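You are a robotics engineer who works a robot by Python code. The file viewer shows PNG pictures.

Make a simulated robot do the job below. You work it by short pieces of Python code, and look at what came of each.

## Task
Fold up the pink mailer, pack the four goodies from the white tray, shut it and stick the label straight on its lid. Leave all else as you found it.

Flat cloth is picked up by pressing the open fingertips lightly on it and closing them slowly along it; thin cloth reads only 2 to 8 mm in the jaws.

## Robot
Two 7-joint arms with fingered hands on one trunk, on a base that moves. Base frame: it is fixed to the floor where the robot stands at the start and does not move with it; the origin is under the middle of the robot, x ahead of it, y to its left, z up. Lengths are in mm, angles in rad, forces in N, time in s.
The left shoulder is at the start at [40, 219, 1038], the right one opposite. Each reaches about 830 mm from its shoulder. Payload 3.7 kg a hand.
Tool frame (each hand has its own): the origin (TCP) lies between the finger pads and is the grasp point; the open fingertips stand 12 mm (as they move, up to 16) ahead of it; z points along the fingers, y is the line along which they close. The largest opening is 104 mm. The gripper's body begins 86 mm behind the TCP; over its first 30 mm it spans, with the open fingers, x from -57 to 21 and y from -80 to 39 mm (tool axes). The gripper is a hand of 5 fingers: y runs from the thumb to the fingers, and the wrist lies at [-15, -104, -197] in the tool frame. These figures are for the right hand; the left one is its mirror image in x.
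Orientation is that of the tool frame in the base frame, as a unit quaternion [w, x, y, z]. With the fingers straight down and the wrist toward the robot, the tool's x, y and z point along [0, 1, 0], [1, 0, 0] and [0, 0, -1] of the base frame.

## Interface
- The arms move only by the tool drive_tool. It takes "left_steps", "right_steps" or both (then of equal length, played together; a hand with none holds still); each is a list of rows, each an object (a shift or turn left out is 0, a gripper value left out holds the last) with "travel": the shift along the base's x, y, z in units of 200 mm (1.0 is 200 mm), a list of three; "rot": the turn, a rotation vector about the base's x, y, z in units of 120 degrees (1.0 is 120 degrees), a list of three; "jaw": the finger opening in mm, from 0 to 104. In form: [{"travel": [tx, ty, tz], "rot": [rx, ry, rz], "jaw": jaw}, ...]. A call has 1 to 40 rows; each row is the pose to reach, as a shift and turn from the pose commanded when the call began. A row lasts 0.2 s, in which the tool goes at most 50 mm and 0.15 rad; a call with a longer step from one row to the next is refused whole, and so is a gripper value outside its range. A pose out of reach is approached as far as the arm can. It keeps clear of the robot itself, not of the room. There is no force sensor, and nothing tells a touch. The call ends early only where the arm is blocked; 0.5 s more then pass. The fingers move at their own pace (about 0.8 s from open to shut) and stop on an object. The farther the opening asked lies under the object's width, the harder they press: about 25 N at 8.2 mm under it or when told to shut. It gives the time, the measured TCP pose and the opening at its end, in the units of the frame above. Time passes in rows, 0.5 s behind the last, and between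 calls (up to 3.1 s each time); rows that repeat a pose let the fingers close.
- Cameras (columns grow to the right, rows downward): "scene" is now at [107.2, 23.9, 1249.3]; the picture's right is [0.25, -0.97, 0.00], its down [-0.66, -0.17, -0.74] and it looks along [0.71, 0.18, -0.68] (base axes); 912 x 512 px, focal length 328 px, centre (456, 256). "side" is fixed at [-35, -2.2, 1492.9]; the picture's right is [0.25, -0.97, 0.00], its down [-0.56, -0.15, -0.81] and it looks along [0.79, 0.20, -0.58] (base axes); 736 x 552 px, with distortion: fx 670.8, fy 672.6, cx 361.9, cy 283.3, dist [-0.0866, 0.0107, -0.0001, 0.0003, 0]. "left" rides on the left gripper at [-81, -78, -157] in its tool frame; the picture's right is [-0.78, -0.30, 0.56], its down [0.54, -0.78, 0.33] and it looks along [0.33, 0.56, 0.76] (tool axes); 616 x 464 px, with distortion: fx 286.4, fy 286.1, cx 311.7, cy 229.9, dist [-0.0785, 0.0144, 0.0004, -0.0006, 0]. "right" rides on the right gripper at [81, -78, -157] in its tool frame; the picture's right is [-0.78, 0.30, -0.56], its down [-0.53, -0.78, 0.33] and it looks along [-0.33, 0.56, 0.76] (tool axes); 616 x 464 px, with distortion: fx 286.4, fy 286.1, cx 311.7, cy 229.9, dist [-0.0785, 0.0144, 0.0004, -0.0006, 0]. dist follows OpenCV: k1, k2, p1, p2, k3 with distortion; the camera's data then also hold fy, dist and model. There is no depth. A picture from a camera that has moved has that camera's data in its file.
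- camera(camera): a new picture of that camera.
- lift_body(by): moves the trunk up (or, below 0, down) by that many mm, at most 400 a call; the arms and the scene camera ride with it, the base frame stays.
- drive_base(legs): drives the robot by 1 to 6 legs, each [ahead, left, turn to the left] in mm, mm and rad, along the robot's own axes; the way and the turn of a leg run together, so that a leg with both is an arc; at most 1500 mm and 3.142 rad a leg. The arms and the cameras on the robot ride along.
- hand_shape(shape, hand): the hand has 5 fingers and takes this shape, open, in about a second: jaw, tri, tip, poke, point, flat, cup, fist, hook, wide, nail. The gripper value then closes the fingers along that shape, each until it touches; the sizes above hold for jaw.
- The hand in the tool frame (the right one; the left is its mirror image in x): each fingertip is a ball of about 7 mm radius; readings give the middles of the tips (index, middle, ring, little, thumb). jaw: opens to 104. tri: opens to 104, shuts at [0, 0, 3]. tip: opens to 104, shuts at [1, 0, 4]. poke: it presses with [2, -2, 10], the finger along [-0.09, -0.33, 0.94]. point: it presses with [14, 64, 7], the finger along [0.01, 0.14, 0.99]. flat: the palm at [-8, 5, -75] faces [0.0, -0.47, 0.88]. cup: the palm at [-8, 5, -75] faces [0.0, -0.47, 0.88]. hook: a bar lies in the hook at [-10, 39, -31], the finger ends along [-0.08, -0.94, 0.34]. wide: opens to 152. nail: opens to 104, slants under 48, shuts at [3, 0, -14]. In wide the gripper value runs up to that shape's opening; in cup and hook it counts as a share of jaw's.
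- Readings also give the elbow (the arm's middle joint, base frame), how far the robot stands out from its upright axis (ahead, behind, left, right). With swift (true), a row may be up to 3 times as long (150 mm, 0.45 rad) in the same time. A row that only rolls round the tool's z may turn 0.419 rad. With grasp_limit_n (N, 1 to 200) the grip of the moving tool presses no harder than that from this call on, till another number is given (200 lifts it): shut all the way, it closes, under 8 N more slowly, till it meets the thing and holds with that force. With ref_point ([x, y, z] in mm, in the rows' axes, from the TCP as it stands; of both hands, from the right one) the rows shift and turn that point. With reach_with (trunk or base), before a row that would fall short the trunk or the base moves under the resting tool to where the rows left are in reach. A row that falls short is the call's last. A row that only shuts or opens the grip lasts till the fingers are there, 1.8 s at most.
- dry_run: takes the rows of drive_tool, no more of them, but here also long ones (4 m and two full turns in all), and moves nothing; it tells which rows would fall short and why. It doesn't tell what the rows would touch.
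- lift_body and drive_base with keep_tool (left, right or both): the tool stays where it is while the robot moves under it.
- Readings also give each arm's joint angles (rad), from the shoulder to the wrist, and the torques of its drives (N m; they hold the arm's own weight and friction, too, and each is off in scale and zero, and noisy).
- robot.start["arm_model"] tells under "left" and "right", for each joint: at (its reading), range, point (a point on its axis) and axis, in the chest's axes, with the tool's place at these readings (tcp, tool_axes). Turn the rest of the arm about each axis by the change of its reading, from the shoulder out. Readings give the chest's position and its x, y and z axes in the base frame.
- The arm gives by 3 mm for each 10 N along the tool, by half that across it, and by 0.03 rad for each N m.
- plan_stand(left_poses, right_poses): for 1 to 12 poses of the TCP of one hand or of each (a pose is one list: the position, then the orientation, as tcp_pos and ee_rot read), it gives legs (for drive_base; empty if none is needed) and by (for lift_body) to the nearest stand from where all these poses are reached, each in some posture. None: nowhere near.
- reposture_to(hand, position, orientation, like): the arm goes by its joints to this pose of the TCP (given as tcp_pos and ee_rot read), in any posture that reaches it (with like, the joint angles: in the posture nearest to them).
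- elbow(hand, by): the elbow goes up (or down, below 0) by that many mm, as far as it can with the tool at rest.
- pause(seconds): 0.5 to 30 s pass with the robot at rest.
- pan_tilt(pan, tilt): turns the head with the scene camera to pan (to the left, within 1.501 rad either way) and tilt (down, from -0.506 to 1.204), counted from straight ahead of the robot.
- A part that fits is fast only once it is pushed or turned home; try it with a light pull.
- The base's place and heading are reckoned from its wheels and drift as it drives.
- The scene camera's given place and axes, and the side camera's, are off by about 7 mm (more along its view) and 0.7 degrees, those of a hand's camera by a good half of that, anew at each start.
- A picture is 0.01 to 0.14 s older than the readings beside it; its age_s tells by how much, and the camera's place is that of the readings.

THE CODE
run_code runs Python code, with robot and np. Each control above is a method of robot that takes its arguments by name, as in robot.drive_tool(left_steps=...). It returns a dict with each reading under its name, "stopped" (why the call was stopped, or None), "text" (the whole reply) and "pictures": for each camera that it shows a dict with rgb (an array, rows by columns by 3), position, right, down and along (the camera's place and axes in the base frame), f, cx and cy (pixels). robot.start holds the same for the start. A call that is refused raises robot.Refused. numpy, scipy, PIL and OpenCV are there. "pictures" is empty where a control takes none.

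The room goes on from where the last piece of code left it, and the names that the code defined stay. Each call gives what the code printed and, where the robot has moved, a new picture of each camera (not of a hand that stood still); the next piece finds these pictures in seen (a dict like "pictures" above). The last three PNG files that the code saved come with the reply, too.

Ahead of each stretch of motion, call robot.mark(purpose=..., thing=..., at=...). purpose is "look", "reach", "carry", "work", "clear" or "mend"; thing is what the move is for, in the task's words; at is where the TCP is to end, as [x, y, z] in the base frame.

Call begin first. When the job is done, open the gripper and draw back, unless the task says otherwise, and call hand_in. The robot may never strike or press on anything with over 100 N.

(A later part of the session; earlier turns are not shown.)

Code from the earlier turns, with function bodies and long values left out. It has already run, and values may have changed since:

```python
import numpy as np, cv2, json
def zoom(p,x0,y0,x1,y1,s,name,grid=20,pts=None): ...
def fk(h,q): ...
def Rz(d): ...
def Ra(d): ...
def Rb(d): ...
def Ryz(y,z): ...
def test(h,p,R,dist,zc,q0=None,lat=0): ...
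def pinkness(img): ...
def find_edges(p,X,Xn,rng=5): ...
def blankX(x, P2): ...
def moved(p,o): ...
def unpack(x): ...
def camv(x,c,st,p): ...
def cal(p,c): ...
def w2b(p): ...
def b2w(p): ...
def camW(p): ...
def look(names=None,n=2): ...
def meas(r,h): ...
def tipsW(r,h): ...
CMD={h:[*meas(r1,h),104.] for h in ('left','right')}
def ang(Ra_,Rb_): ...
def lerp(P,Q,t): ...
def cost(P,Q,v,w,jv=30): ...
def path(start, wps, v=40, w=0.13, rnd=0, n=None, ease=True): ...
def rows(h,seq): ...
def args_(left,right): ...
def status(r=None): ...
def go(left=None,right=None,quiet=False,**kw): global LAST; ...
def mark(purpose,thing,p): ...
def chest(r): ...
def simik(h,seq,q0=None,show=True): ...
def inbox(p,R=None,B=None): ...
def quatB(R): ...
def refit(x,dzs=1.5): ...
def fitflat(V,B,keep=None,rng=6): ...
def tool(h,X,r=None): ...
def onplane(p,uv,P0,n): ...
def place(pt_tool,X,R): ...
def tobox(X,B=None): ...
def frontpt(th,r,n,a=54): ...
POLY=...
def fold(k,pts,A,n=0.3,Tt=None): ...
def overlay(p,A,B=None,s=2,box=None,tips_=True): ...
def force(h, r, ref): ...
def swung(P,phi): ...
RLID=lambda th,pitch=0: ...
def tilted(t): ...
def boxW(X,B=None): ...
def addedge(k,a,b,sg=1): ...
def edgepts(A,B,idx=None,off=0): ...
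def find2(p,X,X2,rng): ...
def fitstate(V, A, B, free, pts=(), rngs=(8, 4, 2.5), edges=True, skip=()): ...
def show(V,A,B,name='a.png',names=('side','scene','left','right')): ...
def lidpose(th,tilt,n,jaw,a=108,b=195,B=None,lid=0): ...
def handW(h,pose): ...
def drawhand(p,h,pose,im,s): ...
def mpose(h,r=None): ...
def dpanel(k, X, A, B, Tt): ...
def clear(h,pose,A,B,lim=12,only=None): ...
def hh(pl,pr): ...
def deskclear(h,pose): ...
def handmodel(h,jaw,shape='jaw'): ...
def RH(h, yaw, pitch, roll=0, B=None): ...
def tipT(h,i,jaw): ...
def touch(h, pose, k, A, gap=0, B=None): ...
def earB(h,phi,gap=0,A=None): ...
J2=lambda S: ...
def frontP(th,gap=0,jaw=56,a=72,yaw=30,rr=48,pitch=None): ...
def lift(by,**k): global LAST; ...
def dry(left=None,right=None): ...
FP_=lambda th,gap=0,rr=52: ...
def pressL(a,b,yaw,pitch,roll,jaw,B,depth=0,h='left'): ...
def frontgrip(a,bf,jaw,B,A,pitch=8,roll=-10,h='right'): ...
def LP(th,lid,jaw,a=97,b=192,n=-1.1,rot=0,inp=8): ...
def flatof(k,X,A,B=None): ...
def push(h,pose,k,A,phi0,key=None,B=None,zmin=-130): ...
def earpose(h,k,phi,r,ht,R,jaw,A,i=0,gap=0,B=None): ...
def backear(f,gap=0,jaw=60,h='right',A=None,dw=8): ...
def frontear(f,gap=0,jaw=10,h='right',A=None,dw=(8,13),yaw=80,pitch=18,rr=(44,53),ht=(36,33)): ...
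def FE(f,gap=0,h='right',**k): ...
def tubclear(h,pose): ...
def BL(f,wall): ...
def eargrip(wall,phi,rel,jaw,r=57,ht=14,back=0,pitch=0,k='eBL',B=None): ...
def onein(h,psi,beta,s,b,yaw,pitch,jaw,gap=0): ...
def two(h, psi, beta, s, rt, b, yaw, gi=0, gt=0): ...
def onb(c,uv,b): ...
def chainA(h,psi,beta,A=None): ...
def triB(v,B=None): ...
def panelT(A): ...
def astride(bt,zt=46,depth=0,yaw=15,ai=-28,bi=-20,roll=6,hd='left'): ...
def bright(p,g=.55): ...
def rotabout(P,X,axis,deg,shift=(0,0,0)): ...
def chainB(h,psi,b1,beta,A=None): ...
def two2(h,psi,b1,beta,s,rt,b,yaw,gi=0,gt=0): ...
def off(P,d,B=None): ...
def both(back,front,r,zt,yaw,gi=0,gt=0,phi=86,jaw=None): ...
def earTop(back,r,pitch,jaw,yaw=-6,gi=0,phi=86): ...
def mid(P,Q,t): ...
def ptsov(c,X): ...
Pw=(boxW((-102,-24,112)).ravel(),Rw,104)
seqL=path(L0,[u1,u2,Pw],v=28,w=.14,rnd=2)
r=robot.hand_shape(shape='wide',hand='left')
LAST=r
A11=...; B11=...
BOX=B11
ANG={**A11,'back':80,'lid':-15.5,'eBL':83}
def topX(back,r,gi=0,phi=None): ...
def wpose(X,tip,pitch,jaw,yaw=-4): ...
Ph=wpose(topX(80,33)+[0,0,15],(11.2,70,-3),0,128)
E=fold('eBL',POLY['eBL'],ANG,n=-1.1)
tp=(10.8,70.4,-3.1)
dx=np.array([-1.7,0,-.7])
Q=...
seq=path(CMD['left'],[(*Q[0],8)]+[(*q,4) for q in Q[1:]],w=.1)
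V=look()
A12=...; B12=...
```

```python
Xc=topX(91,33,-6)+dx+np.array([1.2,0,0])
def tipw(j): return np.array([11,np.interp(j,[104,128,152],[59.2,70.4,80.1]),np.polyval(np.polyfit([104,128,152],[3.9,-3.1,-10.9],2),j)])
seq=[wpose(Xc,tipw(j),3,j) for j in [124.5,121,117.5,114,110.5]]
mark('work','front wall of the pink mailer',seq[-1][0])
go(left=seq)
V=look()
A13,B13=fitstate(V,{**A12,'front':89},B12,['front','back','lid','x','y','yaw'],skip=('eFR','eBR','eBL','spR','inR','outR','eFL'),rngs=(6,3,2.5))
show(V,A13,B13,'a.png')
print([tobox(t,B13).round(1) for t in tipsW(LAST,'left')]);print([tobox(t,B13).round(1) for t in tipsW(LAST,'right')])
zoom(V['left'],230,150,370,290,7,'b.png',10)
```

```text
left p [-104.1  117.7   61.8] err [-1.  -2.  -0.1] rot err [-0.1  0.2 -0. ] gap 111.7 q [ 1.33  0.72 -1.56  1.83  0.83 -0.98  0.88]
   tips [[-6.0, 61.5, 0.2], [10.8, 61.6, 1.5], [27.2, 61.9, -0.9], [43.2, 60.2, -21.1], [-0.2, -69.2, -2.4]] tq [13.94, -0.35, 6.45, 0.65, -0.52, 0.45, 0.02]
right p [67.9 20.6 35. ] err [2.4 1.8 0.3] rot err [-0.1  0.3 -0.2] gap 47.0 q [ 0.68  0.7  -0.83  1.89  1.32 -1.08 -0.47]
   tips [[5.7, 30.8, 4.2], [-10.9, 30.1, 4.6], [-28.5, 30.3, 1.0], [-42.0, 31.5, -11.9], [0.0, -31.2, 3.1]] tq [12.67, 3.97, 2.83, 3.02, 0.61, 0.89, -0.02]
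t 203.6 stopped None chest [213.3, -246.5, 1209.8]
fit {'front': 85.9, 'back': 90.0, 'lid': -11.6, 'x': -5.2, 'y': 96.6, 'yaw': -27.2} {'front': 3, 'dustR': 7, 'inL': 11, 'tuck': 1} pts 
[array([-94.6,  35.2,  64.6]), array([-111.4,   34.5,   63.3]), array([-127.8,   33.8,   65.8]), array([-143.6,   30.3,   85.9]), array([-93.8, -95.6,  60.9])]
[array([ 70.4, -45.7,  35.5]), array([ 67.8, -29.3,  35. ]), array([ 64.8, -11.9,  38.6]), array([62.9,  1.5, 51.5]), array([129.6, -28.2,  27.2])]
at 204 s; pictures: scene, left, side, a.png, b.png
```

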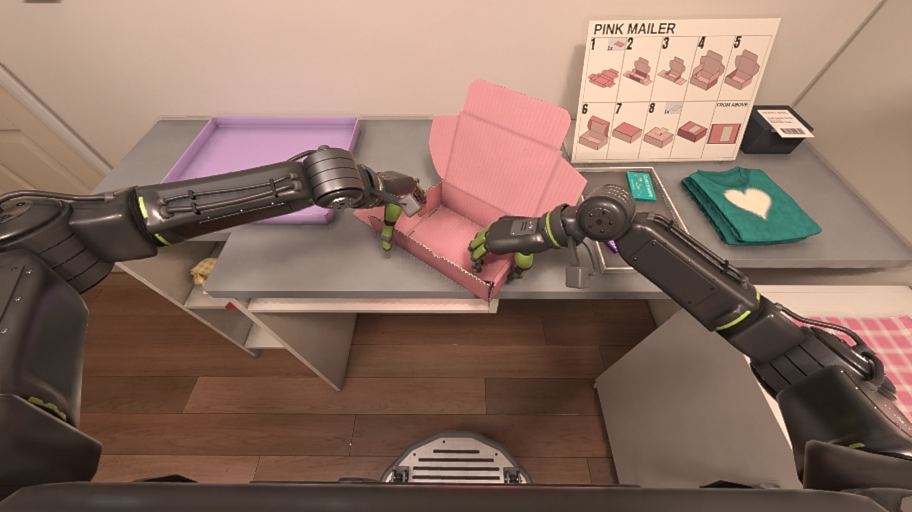

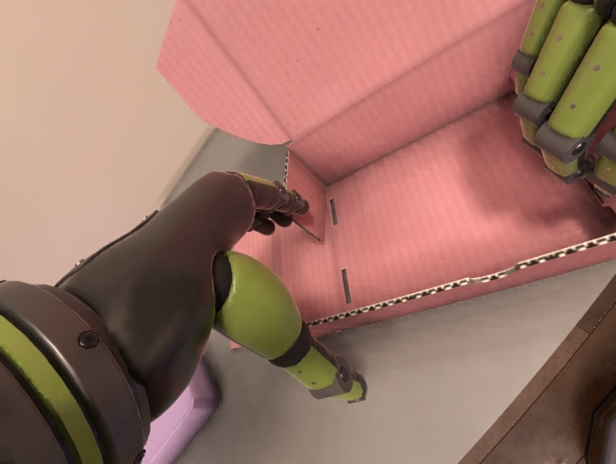

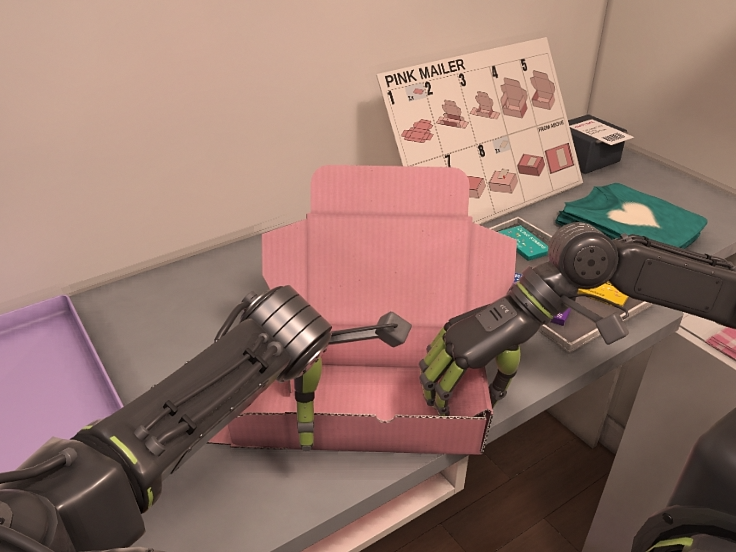

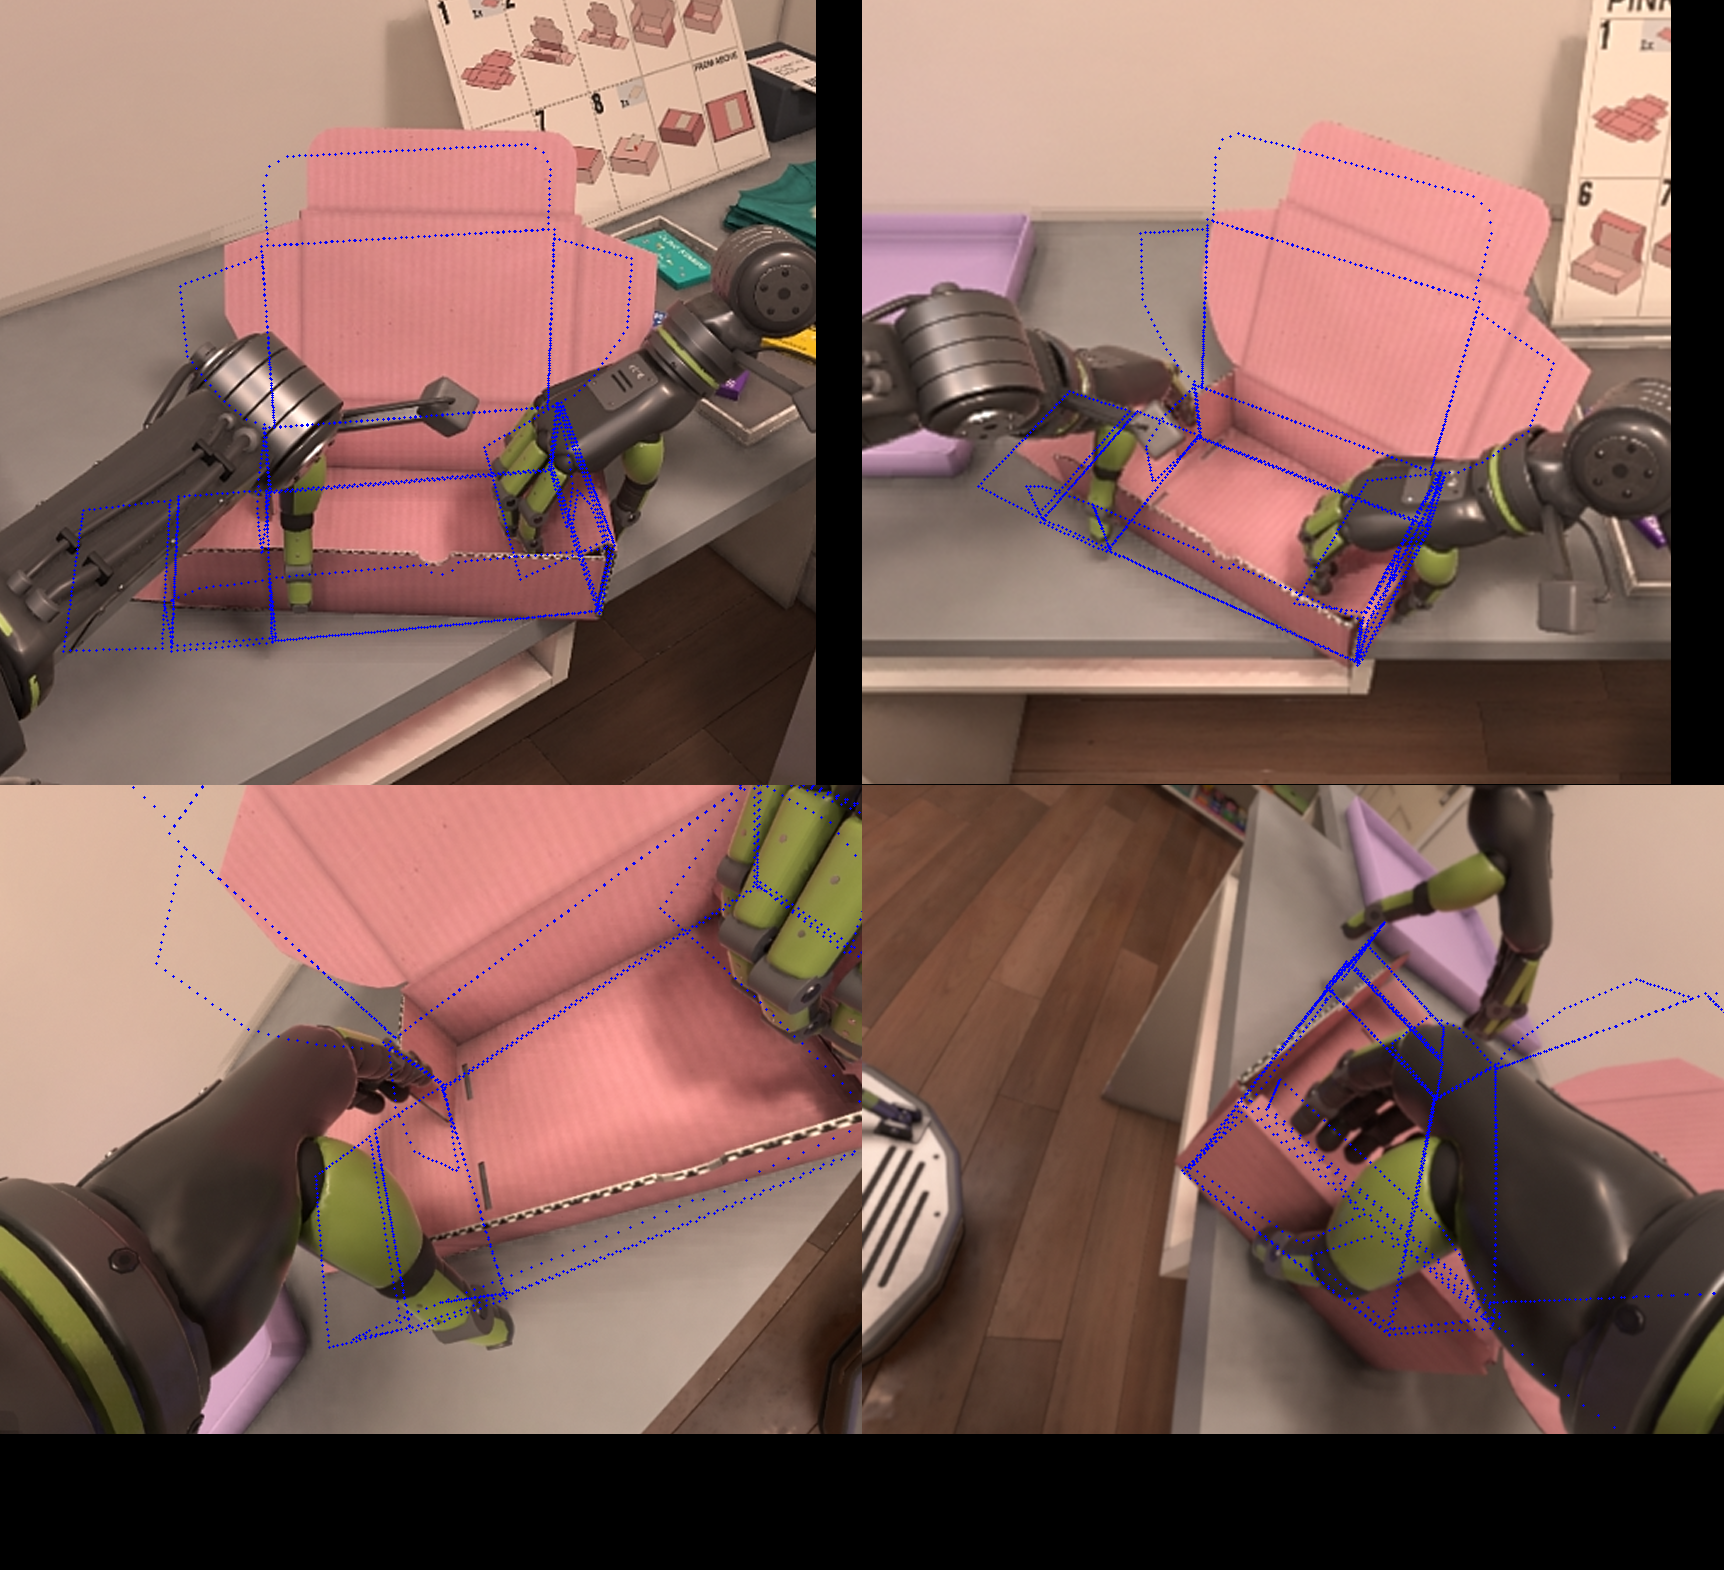

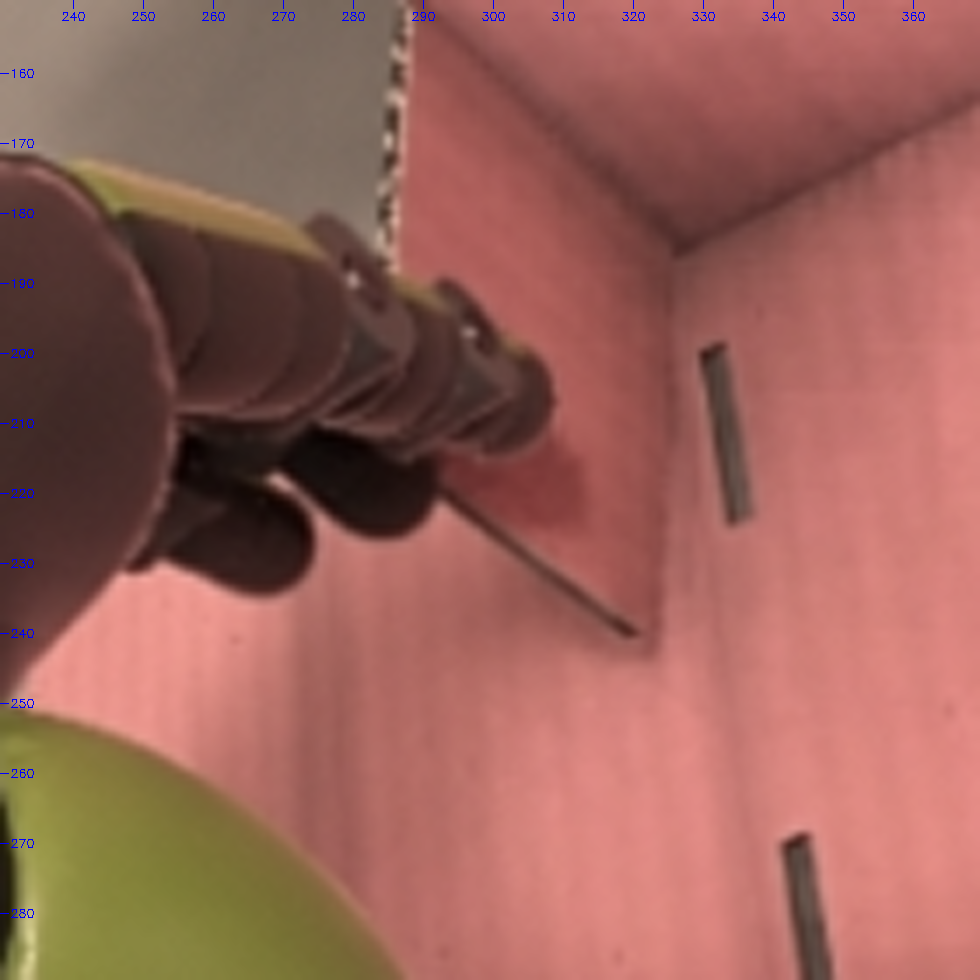

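```python
pts=[('scene','dustL',(-163.5,258),(433,116)),('scene','dustR',(163.5,258),(586.5,181)),('scene','base',(115,-74),(489,301)),('left','base',(-109,54),(331.3,199)),('left','base',(-109,-54),(348.5,303)),('side','dustL',(-163.5,258),(262,233)),('side','dustR',(163.5,258),(516.5,239))]
A13,B13=fitstate(V,{**ANG,'eFL':0},[np.array([10,100,0.]),-36,0],['back','lid','x','y','yaw'],pts=pts,edges=False)
A13,B13=fitstate(V,A13,B13,['front','back','lid','x','y','yaw'],skip=('eFR','eBR','eBL','spR','inR','outR','eFL'),rngs=(5,3,2.5))
show(V,A13,B13,'a.png')
BOX=B13; ANG=A13
print([tobox(t).round(1) for t in tipsW(LAST,'right')]); print([tobox(t).round(1) for t in tipsW(LAST,'left')])
zoom(V['side'],390,330,520,465,7,'b.png',10)
zoom(V['right'],190,150,400,400,4,'c.png',20)
```

```text
fit {'back': 83.9, 'lid': -16.4, 'x': 6.2, 'y': 103.2, 'yaw': -36.2} {} pts [ 0.4 -1.1  1.  -0.2 -0.8  0.8  0.3  0.2  0.4 -0.7 -1.5  0.6 -0.1  0.7]
fit {'front': 85.1, 'back': 84.3, 'lid': -17.4, 'x': 7.6, 'y': 102.6, 'yaw': -35.7} {'front': 39, 'dustR': 34, 'tuck': 84, 'inL': 21, 'dustL': 100} pts 
[array([ 69.4, -47.2,  35.5]), array([ 64.4, -31.3,  35. ]), array([ 58.9, -14.6,  38.6]), array([55.1, -1.6, 51.5]), array([125.4, -21.3,  27.2])]
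[array([-105.7,    8.6,   64.6]), array([-122.2,    5.4,   63.3]), array([-138.3,    2.4,   65.8]), array([-153.4,   -3.4,   85.9]), array([ -85.7, -120.7,   60.9])]
at 204 s; pictures: a.png, b.png, c.png
```

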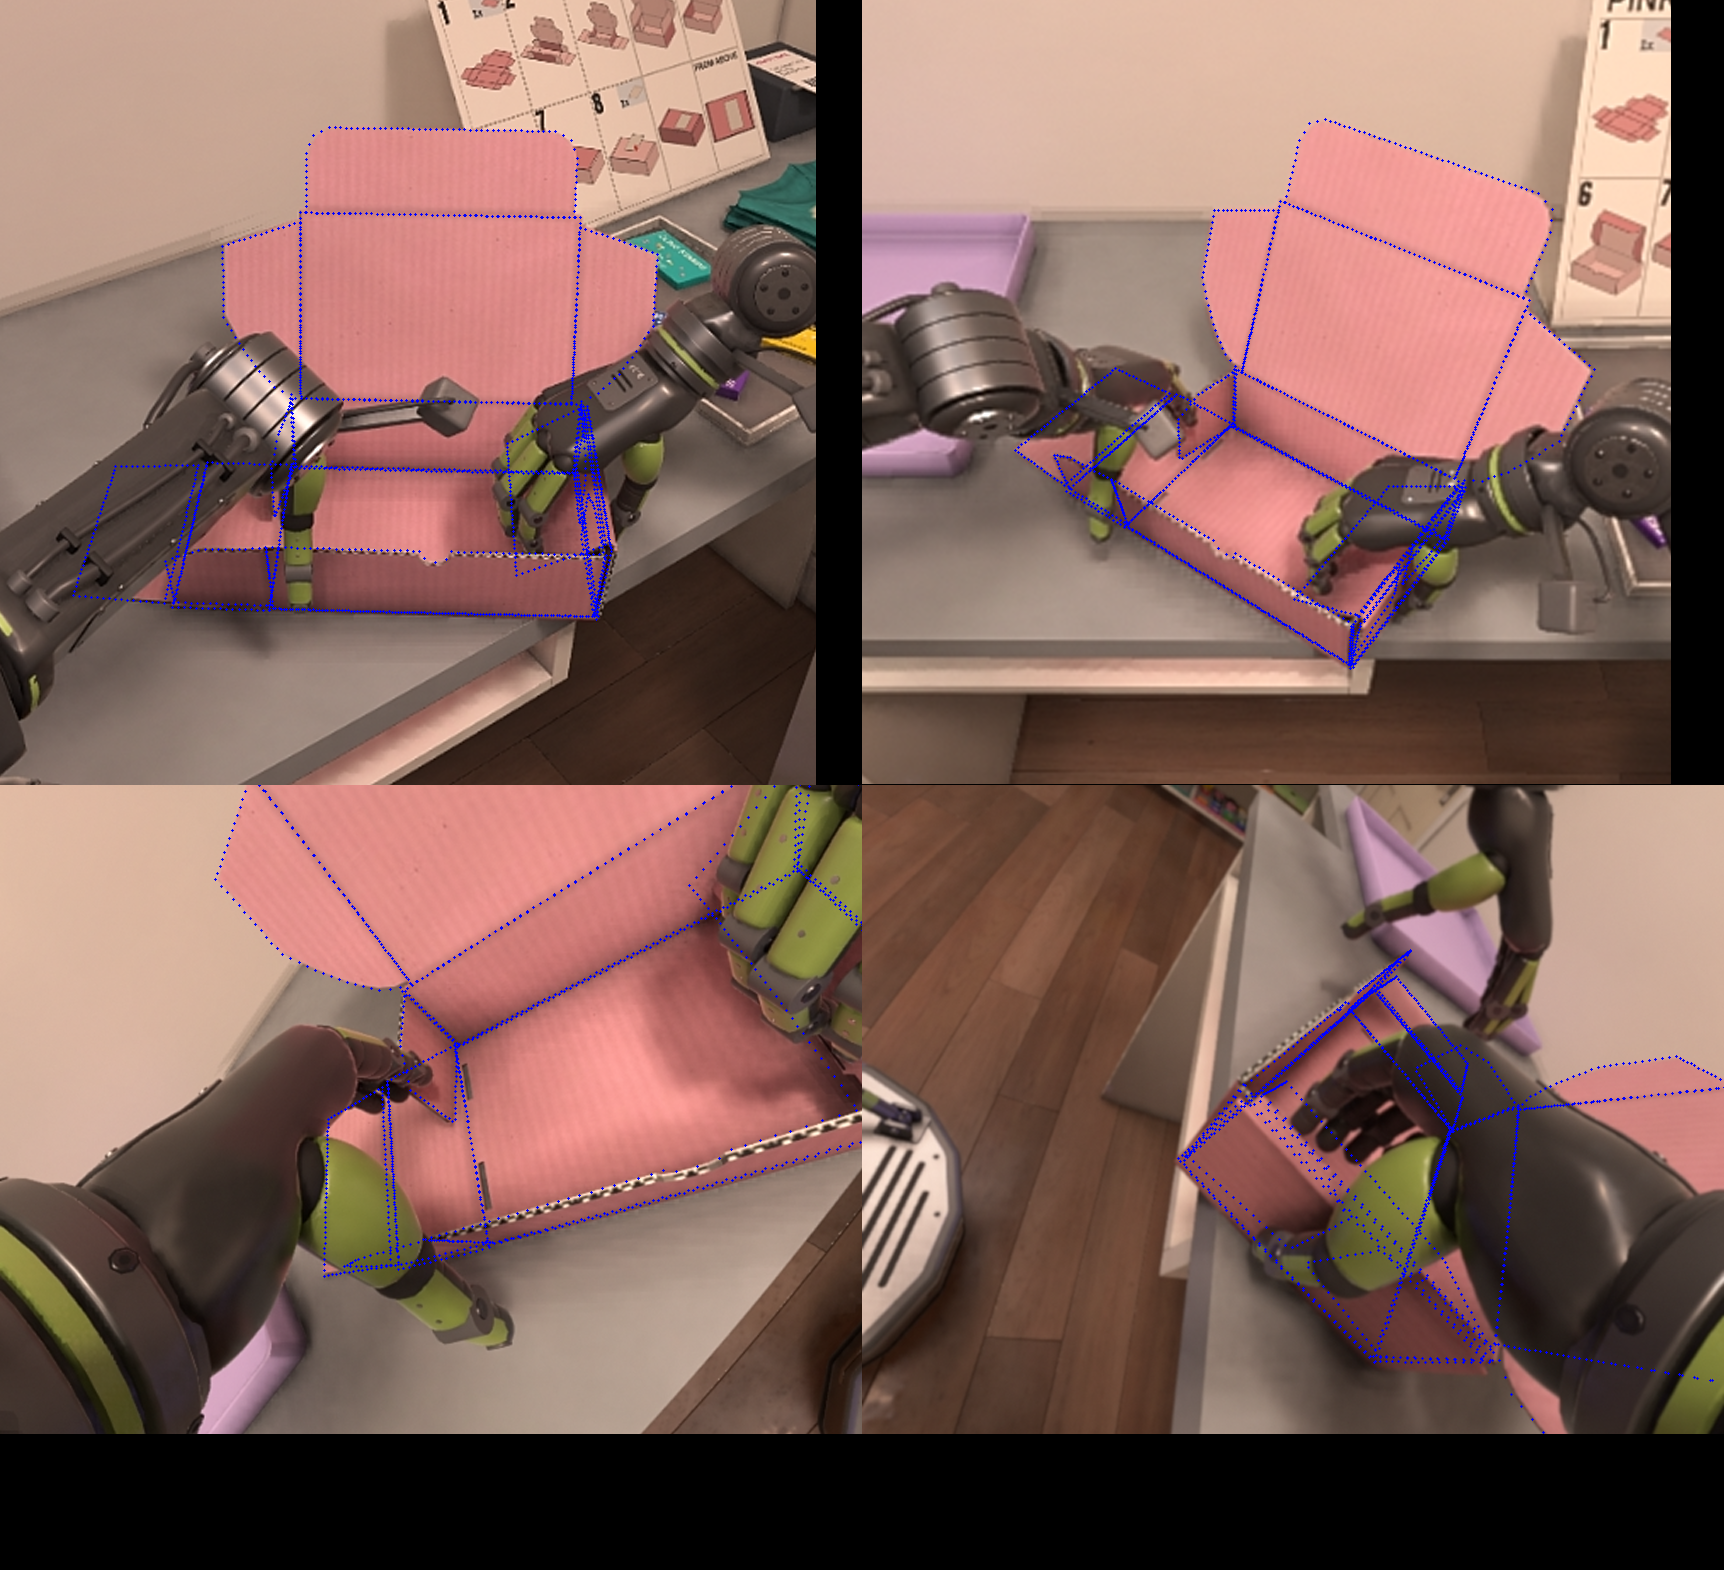

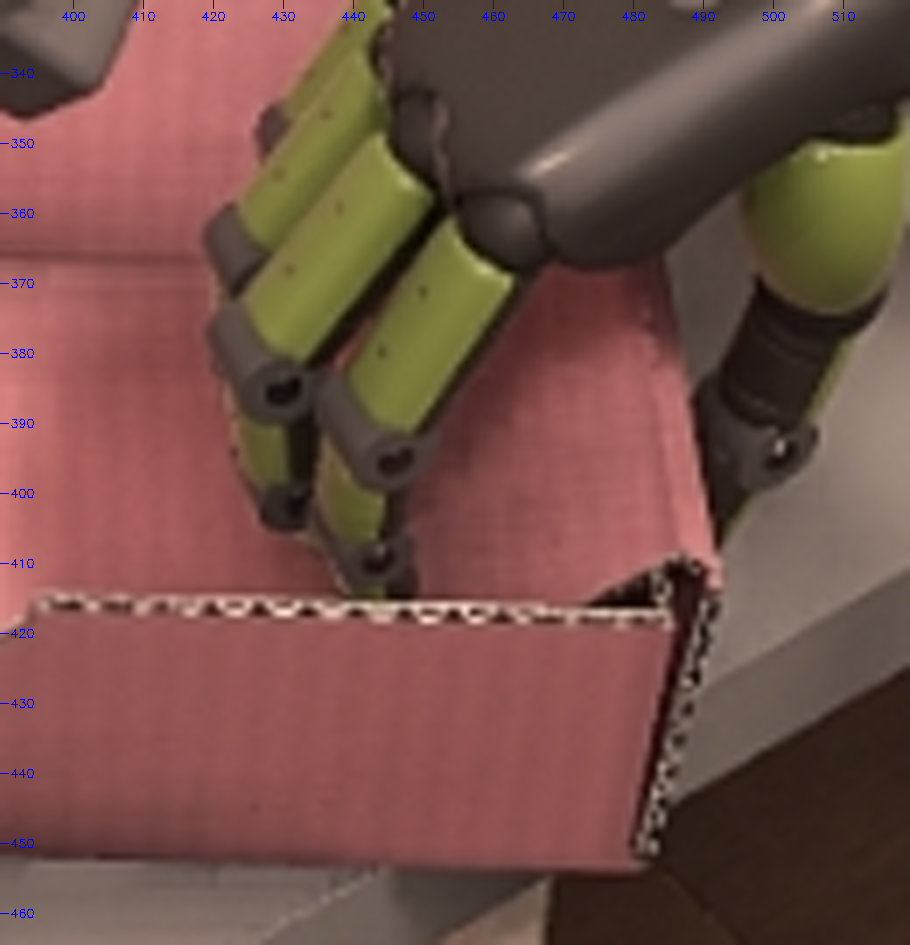

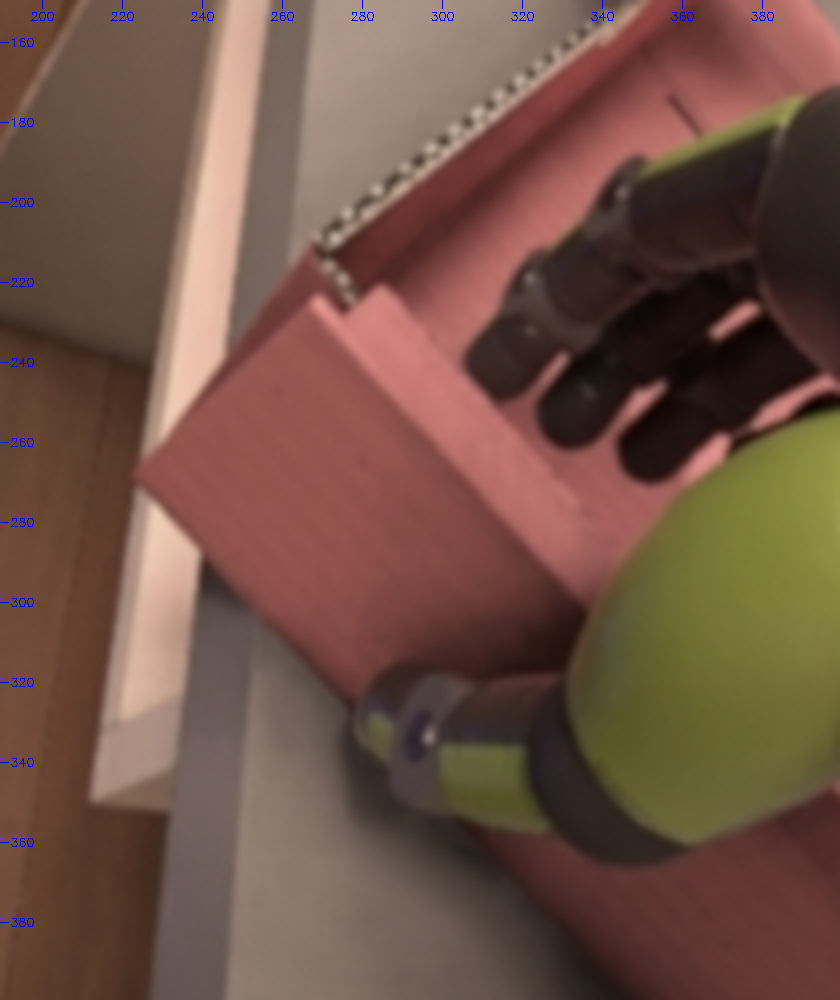

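```python
print(triB([('right',(268,225)),('side',(492,414))]), triB([('right',(276,226)),('side',(487.5,409.5))]))
pts=[('right','outR',(183.2,-75.5),(268,226)),('side','outR',(183.2,-75.5),(492,414)),('right','inR',(256.5,-68),(285,221.5)),('right','outR',(115,-75.5),(224,268))]
Xi=tobox(tipsW(LAST,'right')[0])
for psi in (84,87,90):
  for b1 in (60,75):
    for beta in np.arange(110,160,.5):
        A=chainB('right',psi,b1,beta); fl=flatof('inR',boxW(Xi).ravel(),A,BOX)
        if fl[2]<-9.2: print(psi,b1,beta,fl.round(1),fold('spR',(189.7,0),A,n=-1.1).round(1),fold('spR',(183.2,0),A,n=-1.1).round(1)); break
```

```text
(array([120.3, -76.4,  67.2]), array([1.3, 0.5])) (array([116.3, -72.4,  68.4]), array([4. , 1.8]))
84 60 140.5 [248.5 -46.9  -9.6] [[117.5   0.   70.9]] [[122.7   0.   67.1]]
84 75 140.0 [246.9 -46.9  -9.5] [[116.6   0.   69.4]] [[122.7   0.   67.1]]
87 60 140.0 [245.5 -46.9  -9.4] [[113.7   0.   70.9]] [[119.2   0.   67.3]]
87 75 139.5 [243.9 -46.9  -9.4] [[112.9   0.   69.4]] [[119.2   0.   67.3]]
90 60 140.0 [242.4 -46.9  -9.5] [[109.9   0.   70.7]] [[115.6   0.   67.4]]
90 75 139.5 [240.9 -46.9  -9.6] [[109.3   0.   69.1]] [[115.6   0.   67.4]]
at 204 s; pictures: none, as the robot has not moved
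```

```python
ANG=chainB('right',86.5,70,140)
st=[(86.5,70,141,54,27,0),(87,70,152,53,24,0),(88,72,166,52,21,0),(89,75,178,51,20,0)]
wps=[]
for psi,b1,beta,s,rt,gt in st:
    P,x,A=two2('right',psi,b1,beta,s,rt,-46,88,gt=gt); wps.append(P)
    print(tobox(P[0]).round(1),x.round(1),clear('right',P,A,BOX,lim=8),round(hh(mpose('left'),P)))
e=Rz(-BOX[1])@(mpose('right')[0]-CMD['right'][0]); print(e.round(1))
w=[off(P,(-1,-2,-1)) for P in wps]
o=simik('right',w)
seq=path(CMD['right'],[(*w[0],6),(*w[1],4),(*lerp(w[1],w[2],.6),4)],w=.08,rnd=1)
print(len(seq),[round(q[2],1) for q in seq])
mark('work','right inner wall of the pink mailer',seq[-1][0])
go(right=seq)
V=look()
A14,B14=fitstate(V,ANG,BOX,['front','back','lid','x','y','yaw'],skip=('eFR','eBR','eBL','spR','inR','outR','eFL'),rngs=(8,4,2.5))
print([tobox(t,B14).round(1) for t in tipsW(LAST,'right')])
zoom(V['side'],390,330,520,465,7,'b.png',10)
```

```text
[ 98.7 -41.2  33.4] [10.3 42.3] {'eFR': (6.1, (0, -29, 3)), 'outR': (1.2, (0, -29, 3)), 'inR': (0.6, (-11, 29, 4))} 124
[102.2 -41.1  28.4] [ 7.1 33.6] {'eFR': (4.1, (0, -23, 3)), 'outR': (-0.5, (0, -23, 3)), 'inR': (-0.9, (-11, 23, 4))} 127
[107.3 -40.9  23.6] [ 2.8 21.6] {'eFR': (3.5, (0, -17, 3)), 'outR': (-0.5, (0, -17, 3)), 'inR': (-1.1, (-11, 17, 4))} 131
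[112.  -40.7  21.5] [-1.5 10.9] {'eFR': (2.7, (-27, 13, 0)), 'eBR': (5.1, (-43, 15, -12)), 'outR': (0.8, (0, -13, 3)), 'inR': (0.0, (-27, 13, 0))} 132
[0.9 2.8 0.3]
right max err 0.0 0.000 min margin 0.41 at row 0 [ 0.55  0.72 -0.83  2.1   0.83 -1.02  0.1 ] end [ 0.67  0.68 -0.93  2.05  0.88 -1.23  0.15]
8 [np.float64(46.5), np.float64(45.5), np.float64(44.5), np.float64(43.5), np.float64(40.9), np.float64(36.0), np.float64(29.8), np.float64(26.4)]
left p [-103.9  117.8   61.7] err [-0.8 -1.8 -0.2] rot err [-0.1  0.2 -0. ] gap 111.7 q [ 1.33  0.72 -1.56  1.83  0.83 -0.98  0.88]
   tips [[-6.4, 61.6, 0.1], [10.8, 61.6, 1.5], [27.2, 61.9, -0.9], [43.1, 60.1, -22.0], [-0.3, -63.0, -0.5]] tq [13.81, 0.42, 6.62, 0.78, -0.61, 0.52, 0.08]
right p [72.2  7.4 26.4] err [4.9 0.5 1.9] rot err [-0.1  0.4 -0.3] gap 28.4 q [ 0.57  0.7  -0.83  2.08  0.86 -1.14  0.1 ]
   tips [[5.8, 17.8, 2.6], [-11.3, 20.8, 2.7], [-27.5, 21.1, 0.7], [-42.3, 20.8, -11.6], [0.1, -13.2, 0.4]] tq [11.92, 3.47, 2.74, 3.64, -0.23, 1.25, 0.01]
t 205.7 stopped None chest [213.2, -246.5, 1209.8]
fit {'front': 83.6, 'back': 83.6, 'lid': -17.8, 'x': 3.2, 'y': 107.6, 'yaw': -37.4} {'front': 20, 'dustR': 45, 'tuck': 85, 'inL': 30, 'dustL': 103} pts 
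[array([ 97.7, -43.3,  25.3]), array([ 94.9, -26.2,  25.4]), array([ 94.9, -10. ,  27.3]), array([96.4,  4.9, 39.5]), array([128.8, -37.9,  24.9])]
at 206 s; pictures: scene, right, side, b.png
```

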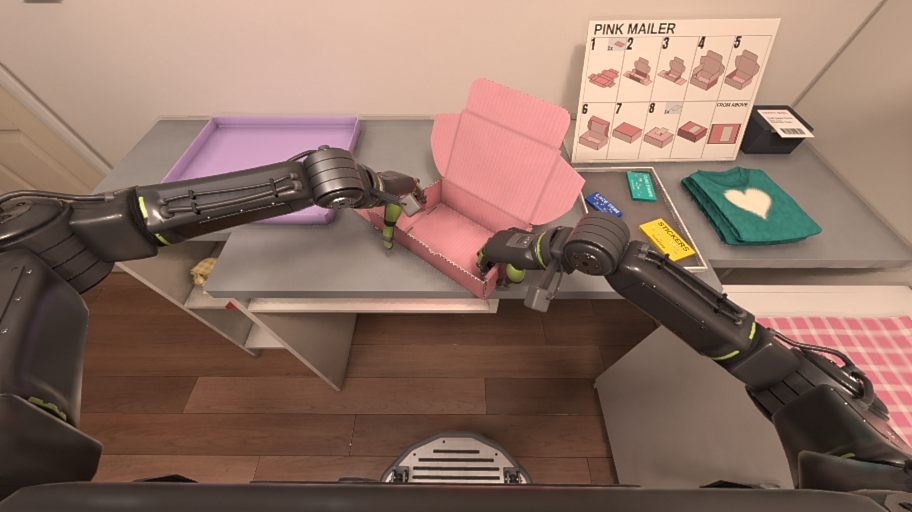

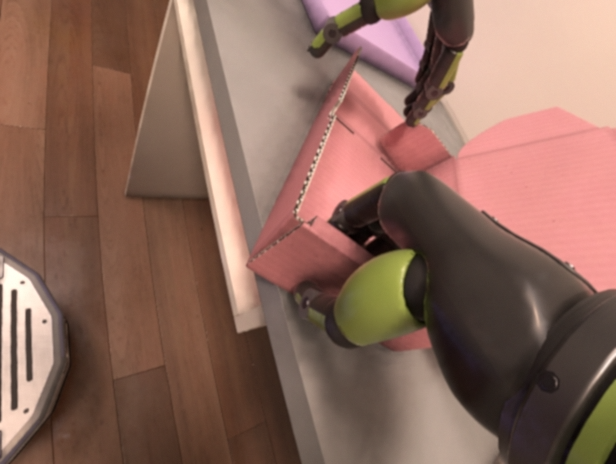

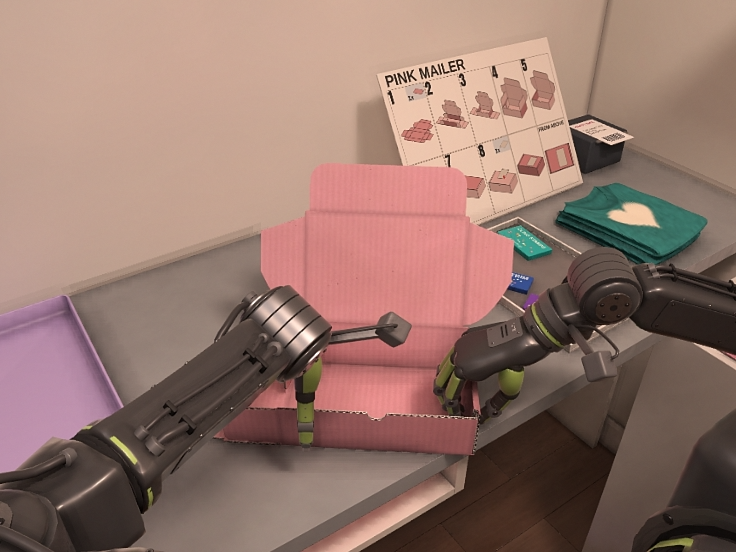

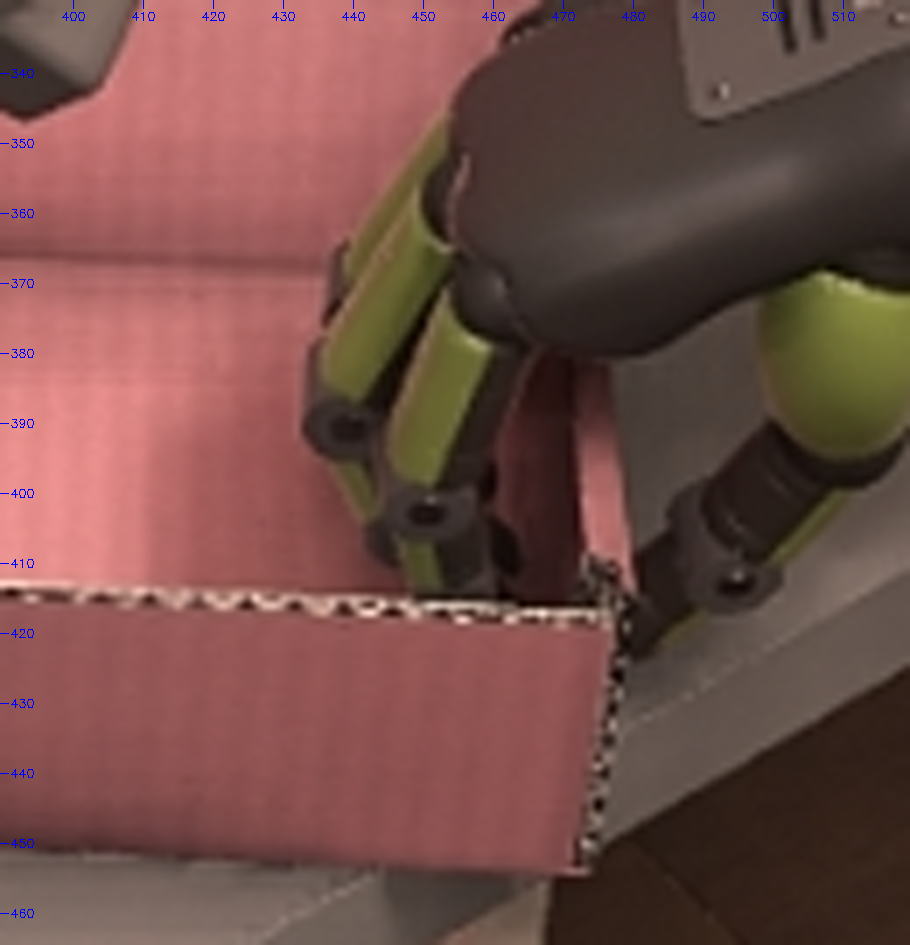

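```python
BOX=B14; ANG=chainB('right',90,80,172,A14)
C0=CMD['right']; print(tobox(C0[0]).round(1),tobox(mpose('right')[0]).round(1))
Rf=RH('right',90,2,0)
P1=(boxW((110,-40.5,23)).ravel(),Rf,0)
seq=[(*lerp(C0,P1,.5)[:2],16),(P1[0],Rf,6),(P1[0],Rf,0),(P1[0],Rf,0),off(P1,(0,0,-2)),off(P1,(0,0,-4)),off(P1,(0,0,-5.5))]
mark('work','right inner wall of the pink mailer',seq[-1][0])
r=go(right=seq)
print(r['text'][:1500])
V=look()
A15,B15=fitstate(V,ANG,BOX,['front','back','lid','x','y','yaw'],skip=('eFR','eBR','eBL','spR','inR','outR','eFL'),rngs=(8,4,2.5))
print([tobox(t,B15).round(1) for t in tipsW(LAST,'right')])
zoom(V['side'],420,350,520,465,8,'b.png',10)
zoom(V['left'],456,40,616,240,5,'a.png',10)
zoom(V['right'],230,170,400,340,5,'c.png',10)
```

```text
[112.1 -41.1  24.5] [115.7 -37.7  26.4]
left p [-103.6  118.3   62.9] err [-0.5 -1.3  1. ] rot err [-0.1  0.2 -0. ] gap 111.7 q [ 1.33  0.72 -1.56  1.83  0.84 -0.98  0.88]
   tips [[-6.4, 61.6, 0.1], [10.8, 61.6, 1.5], [27.2, 61.9, -0.9], [43.1, 60.1, -22.0], [-0.3, -63.0, -0.5]] tq [13.54, -0.17, 6.59, 0.51, -0.49, 0.63, -0.03]
right p [67.4  9.4 22.8] err [1.5 0.8 5.3] rot err [0.3 0.6 0.1] gap 12.4 q [ 0.61  0.66 -0.85  2.05  0.87 -1.18  0.09]
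   tips [[5.3, 11.0, 3.3], [-11.0, 11.1, 2.0], [-27.5, 12.8, -0.8], [-43.1, 11.5, -12.5], [-0.6, -6.7, 1.3]] tq [10.29, 3.05, 1.52, 1.1, -0.82, 0.64, -0.1]
t 208.2 stopped None chest [212.2, -249.9, 1209.0]
t: 208.2
left_tcp_pos: [493.0, 209.2, 925.9]
left_ee_rot: [0.012, 0.547, 0.837, 0.021]
left_finger_gap: 111.7
left_shape: wide
left_fingertips: [[-6.4, 61.6, 0.1], [10.8, 61.6, 1.5], [27.2, 61.9, -0.9], [43.1, 60.1, -22.0], [-0.3, -63.0, -0.5]]
left_joint angles: [1.332, 0.717, -1.559, 1.827, 0.836, -0.976, 0.881]
left_joint torques: [13.54, -0.17, 6.59, 0.51, -0.49, 0.63, -0.03]
left_elbow: [98.6, 239.6, 1150.4]
right_tcp_pos: [547.2, 13.8, 885.8]
right_ee_rot: [-0.003, -0.093, 0.995, 0.023]
right_finger_gap: 12.4
right_shape: jaw
right_fingertips: [[5.3, 11.0, 3.3], [-11.0, 11.1, 2.0], [-27.5, 12.8, -0.8], [-43.1, 11.5, -12.5], [-0.6, -6.7, 1.3]]
right_joint angles: [0.607, 0.665, -0.846, 2.053, 0.866, -1.183, 0.093]
right_joint torques: [10.29, 3.05, 1.52, 1.1, -0.82, 0.64, -0.1]
right_elbow: [644.4, -372.5, 1002.8]
right joints allow a turn about the tool's z of: [1.396, -3.316]
trunk travel left (down, up): [-445.0, 26.0]
robot x, y, heading: [212.8, -250.4, 0.84]
stands out: [610.0, 310.0, 476.0, 479.0]
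chest position: [212.2, -249.9, 1209.0]
chest axes: [[0.6698, 0.7426, -0.0008], [-0.7426, 0.6698, 0.0001], [0.0006, 0.0005, 1.0]]
head pan, tilt: [0.002, 0.948]
fit {'front': 81.7, 'back': 83.7, 'lid': -17.6, 'x': 1.6, 'y': 109.8, 'yaw': -37.9} {'front': 49, 'dustR': 45, 'tuck': 85, 'dustL': 103, 'inL': 28} pts 
[array([102.5, -44.2,  20. ]), array([102.3, -27.9,  21.3]), array([100.6, -11.5,  24.1]), array([102.3,   4.2,  35.7]), array([120.2, -38.2,  21.2])]
at 208 s; pictures: scene, right, side, b.png, a.png, c.png
```

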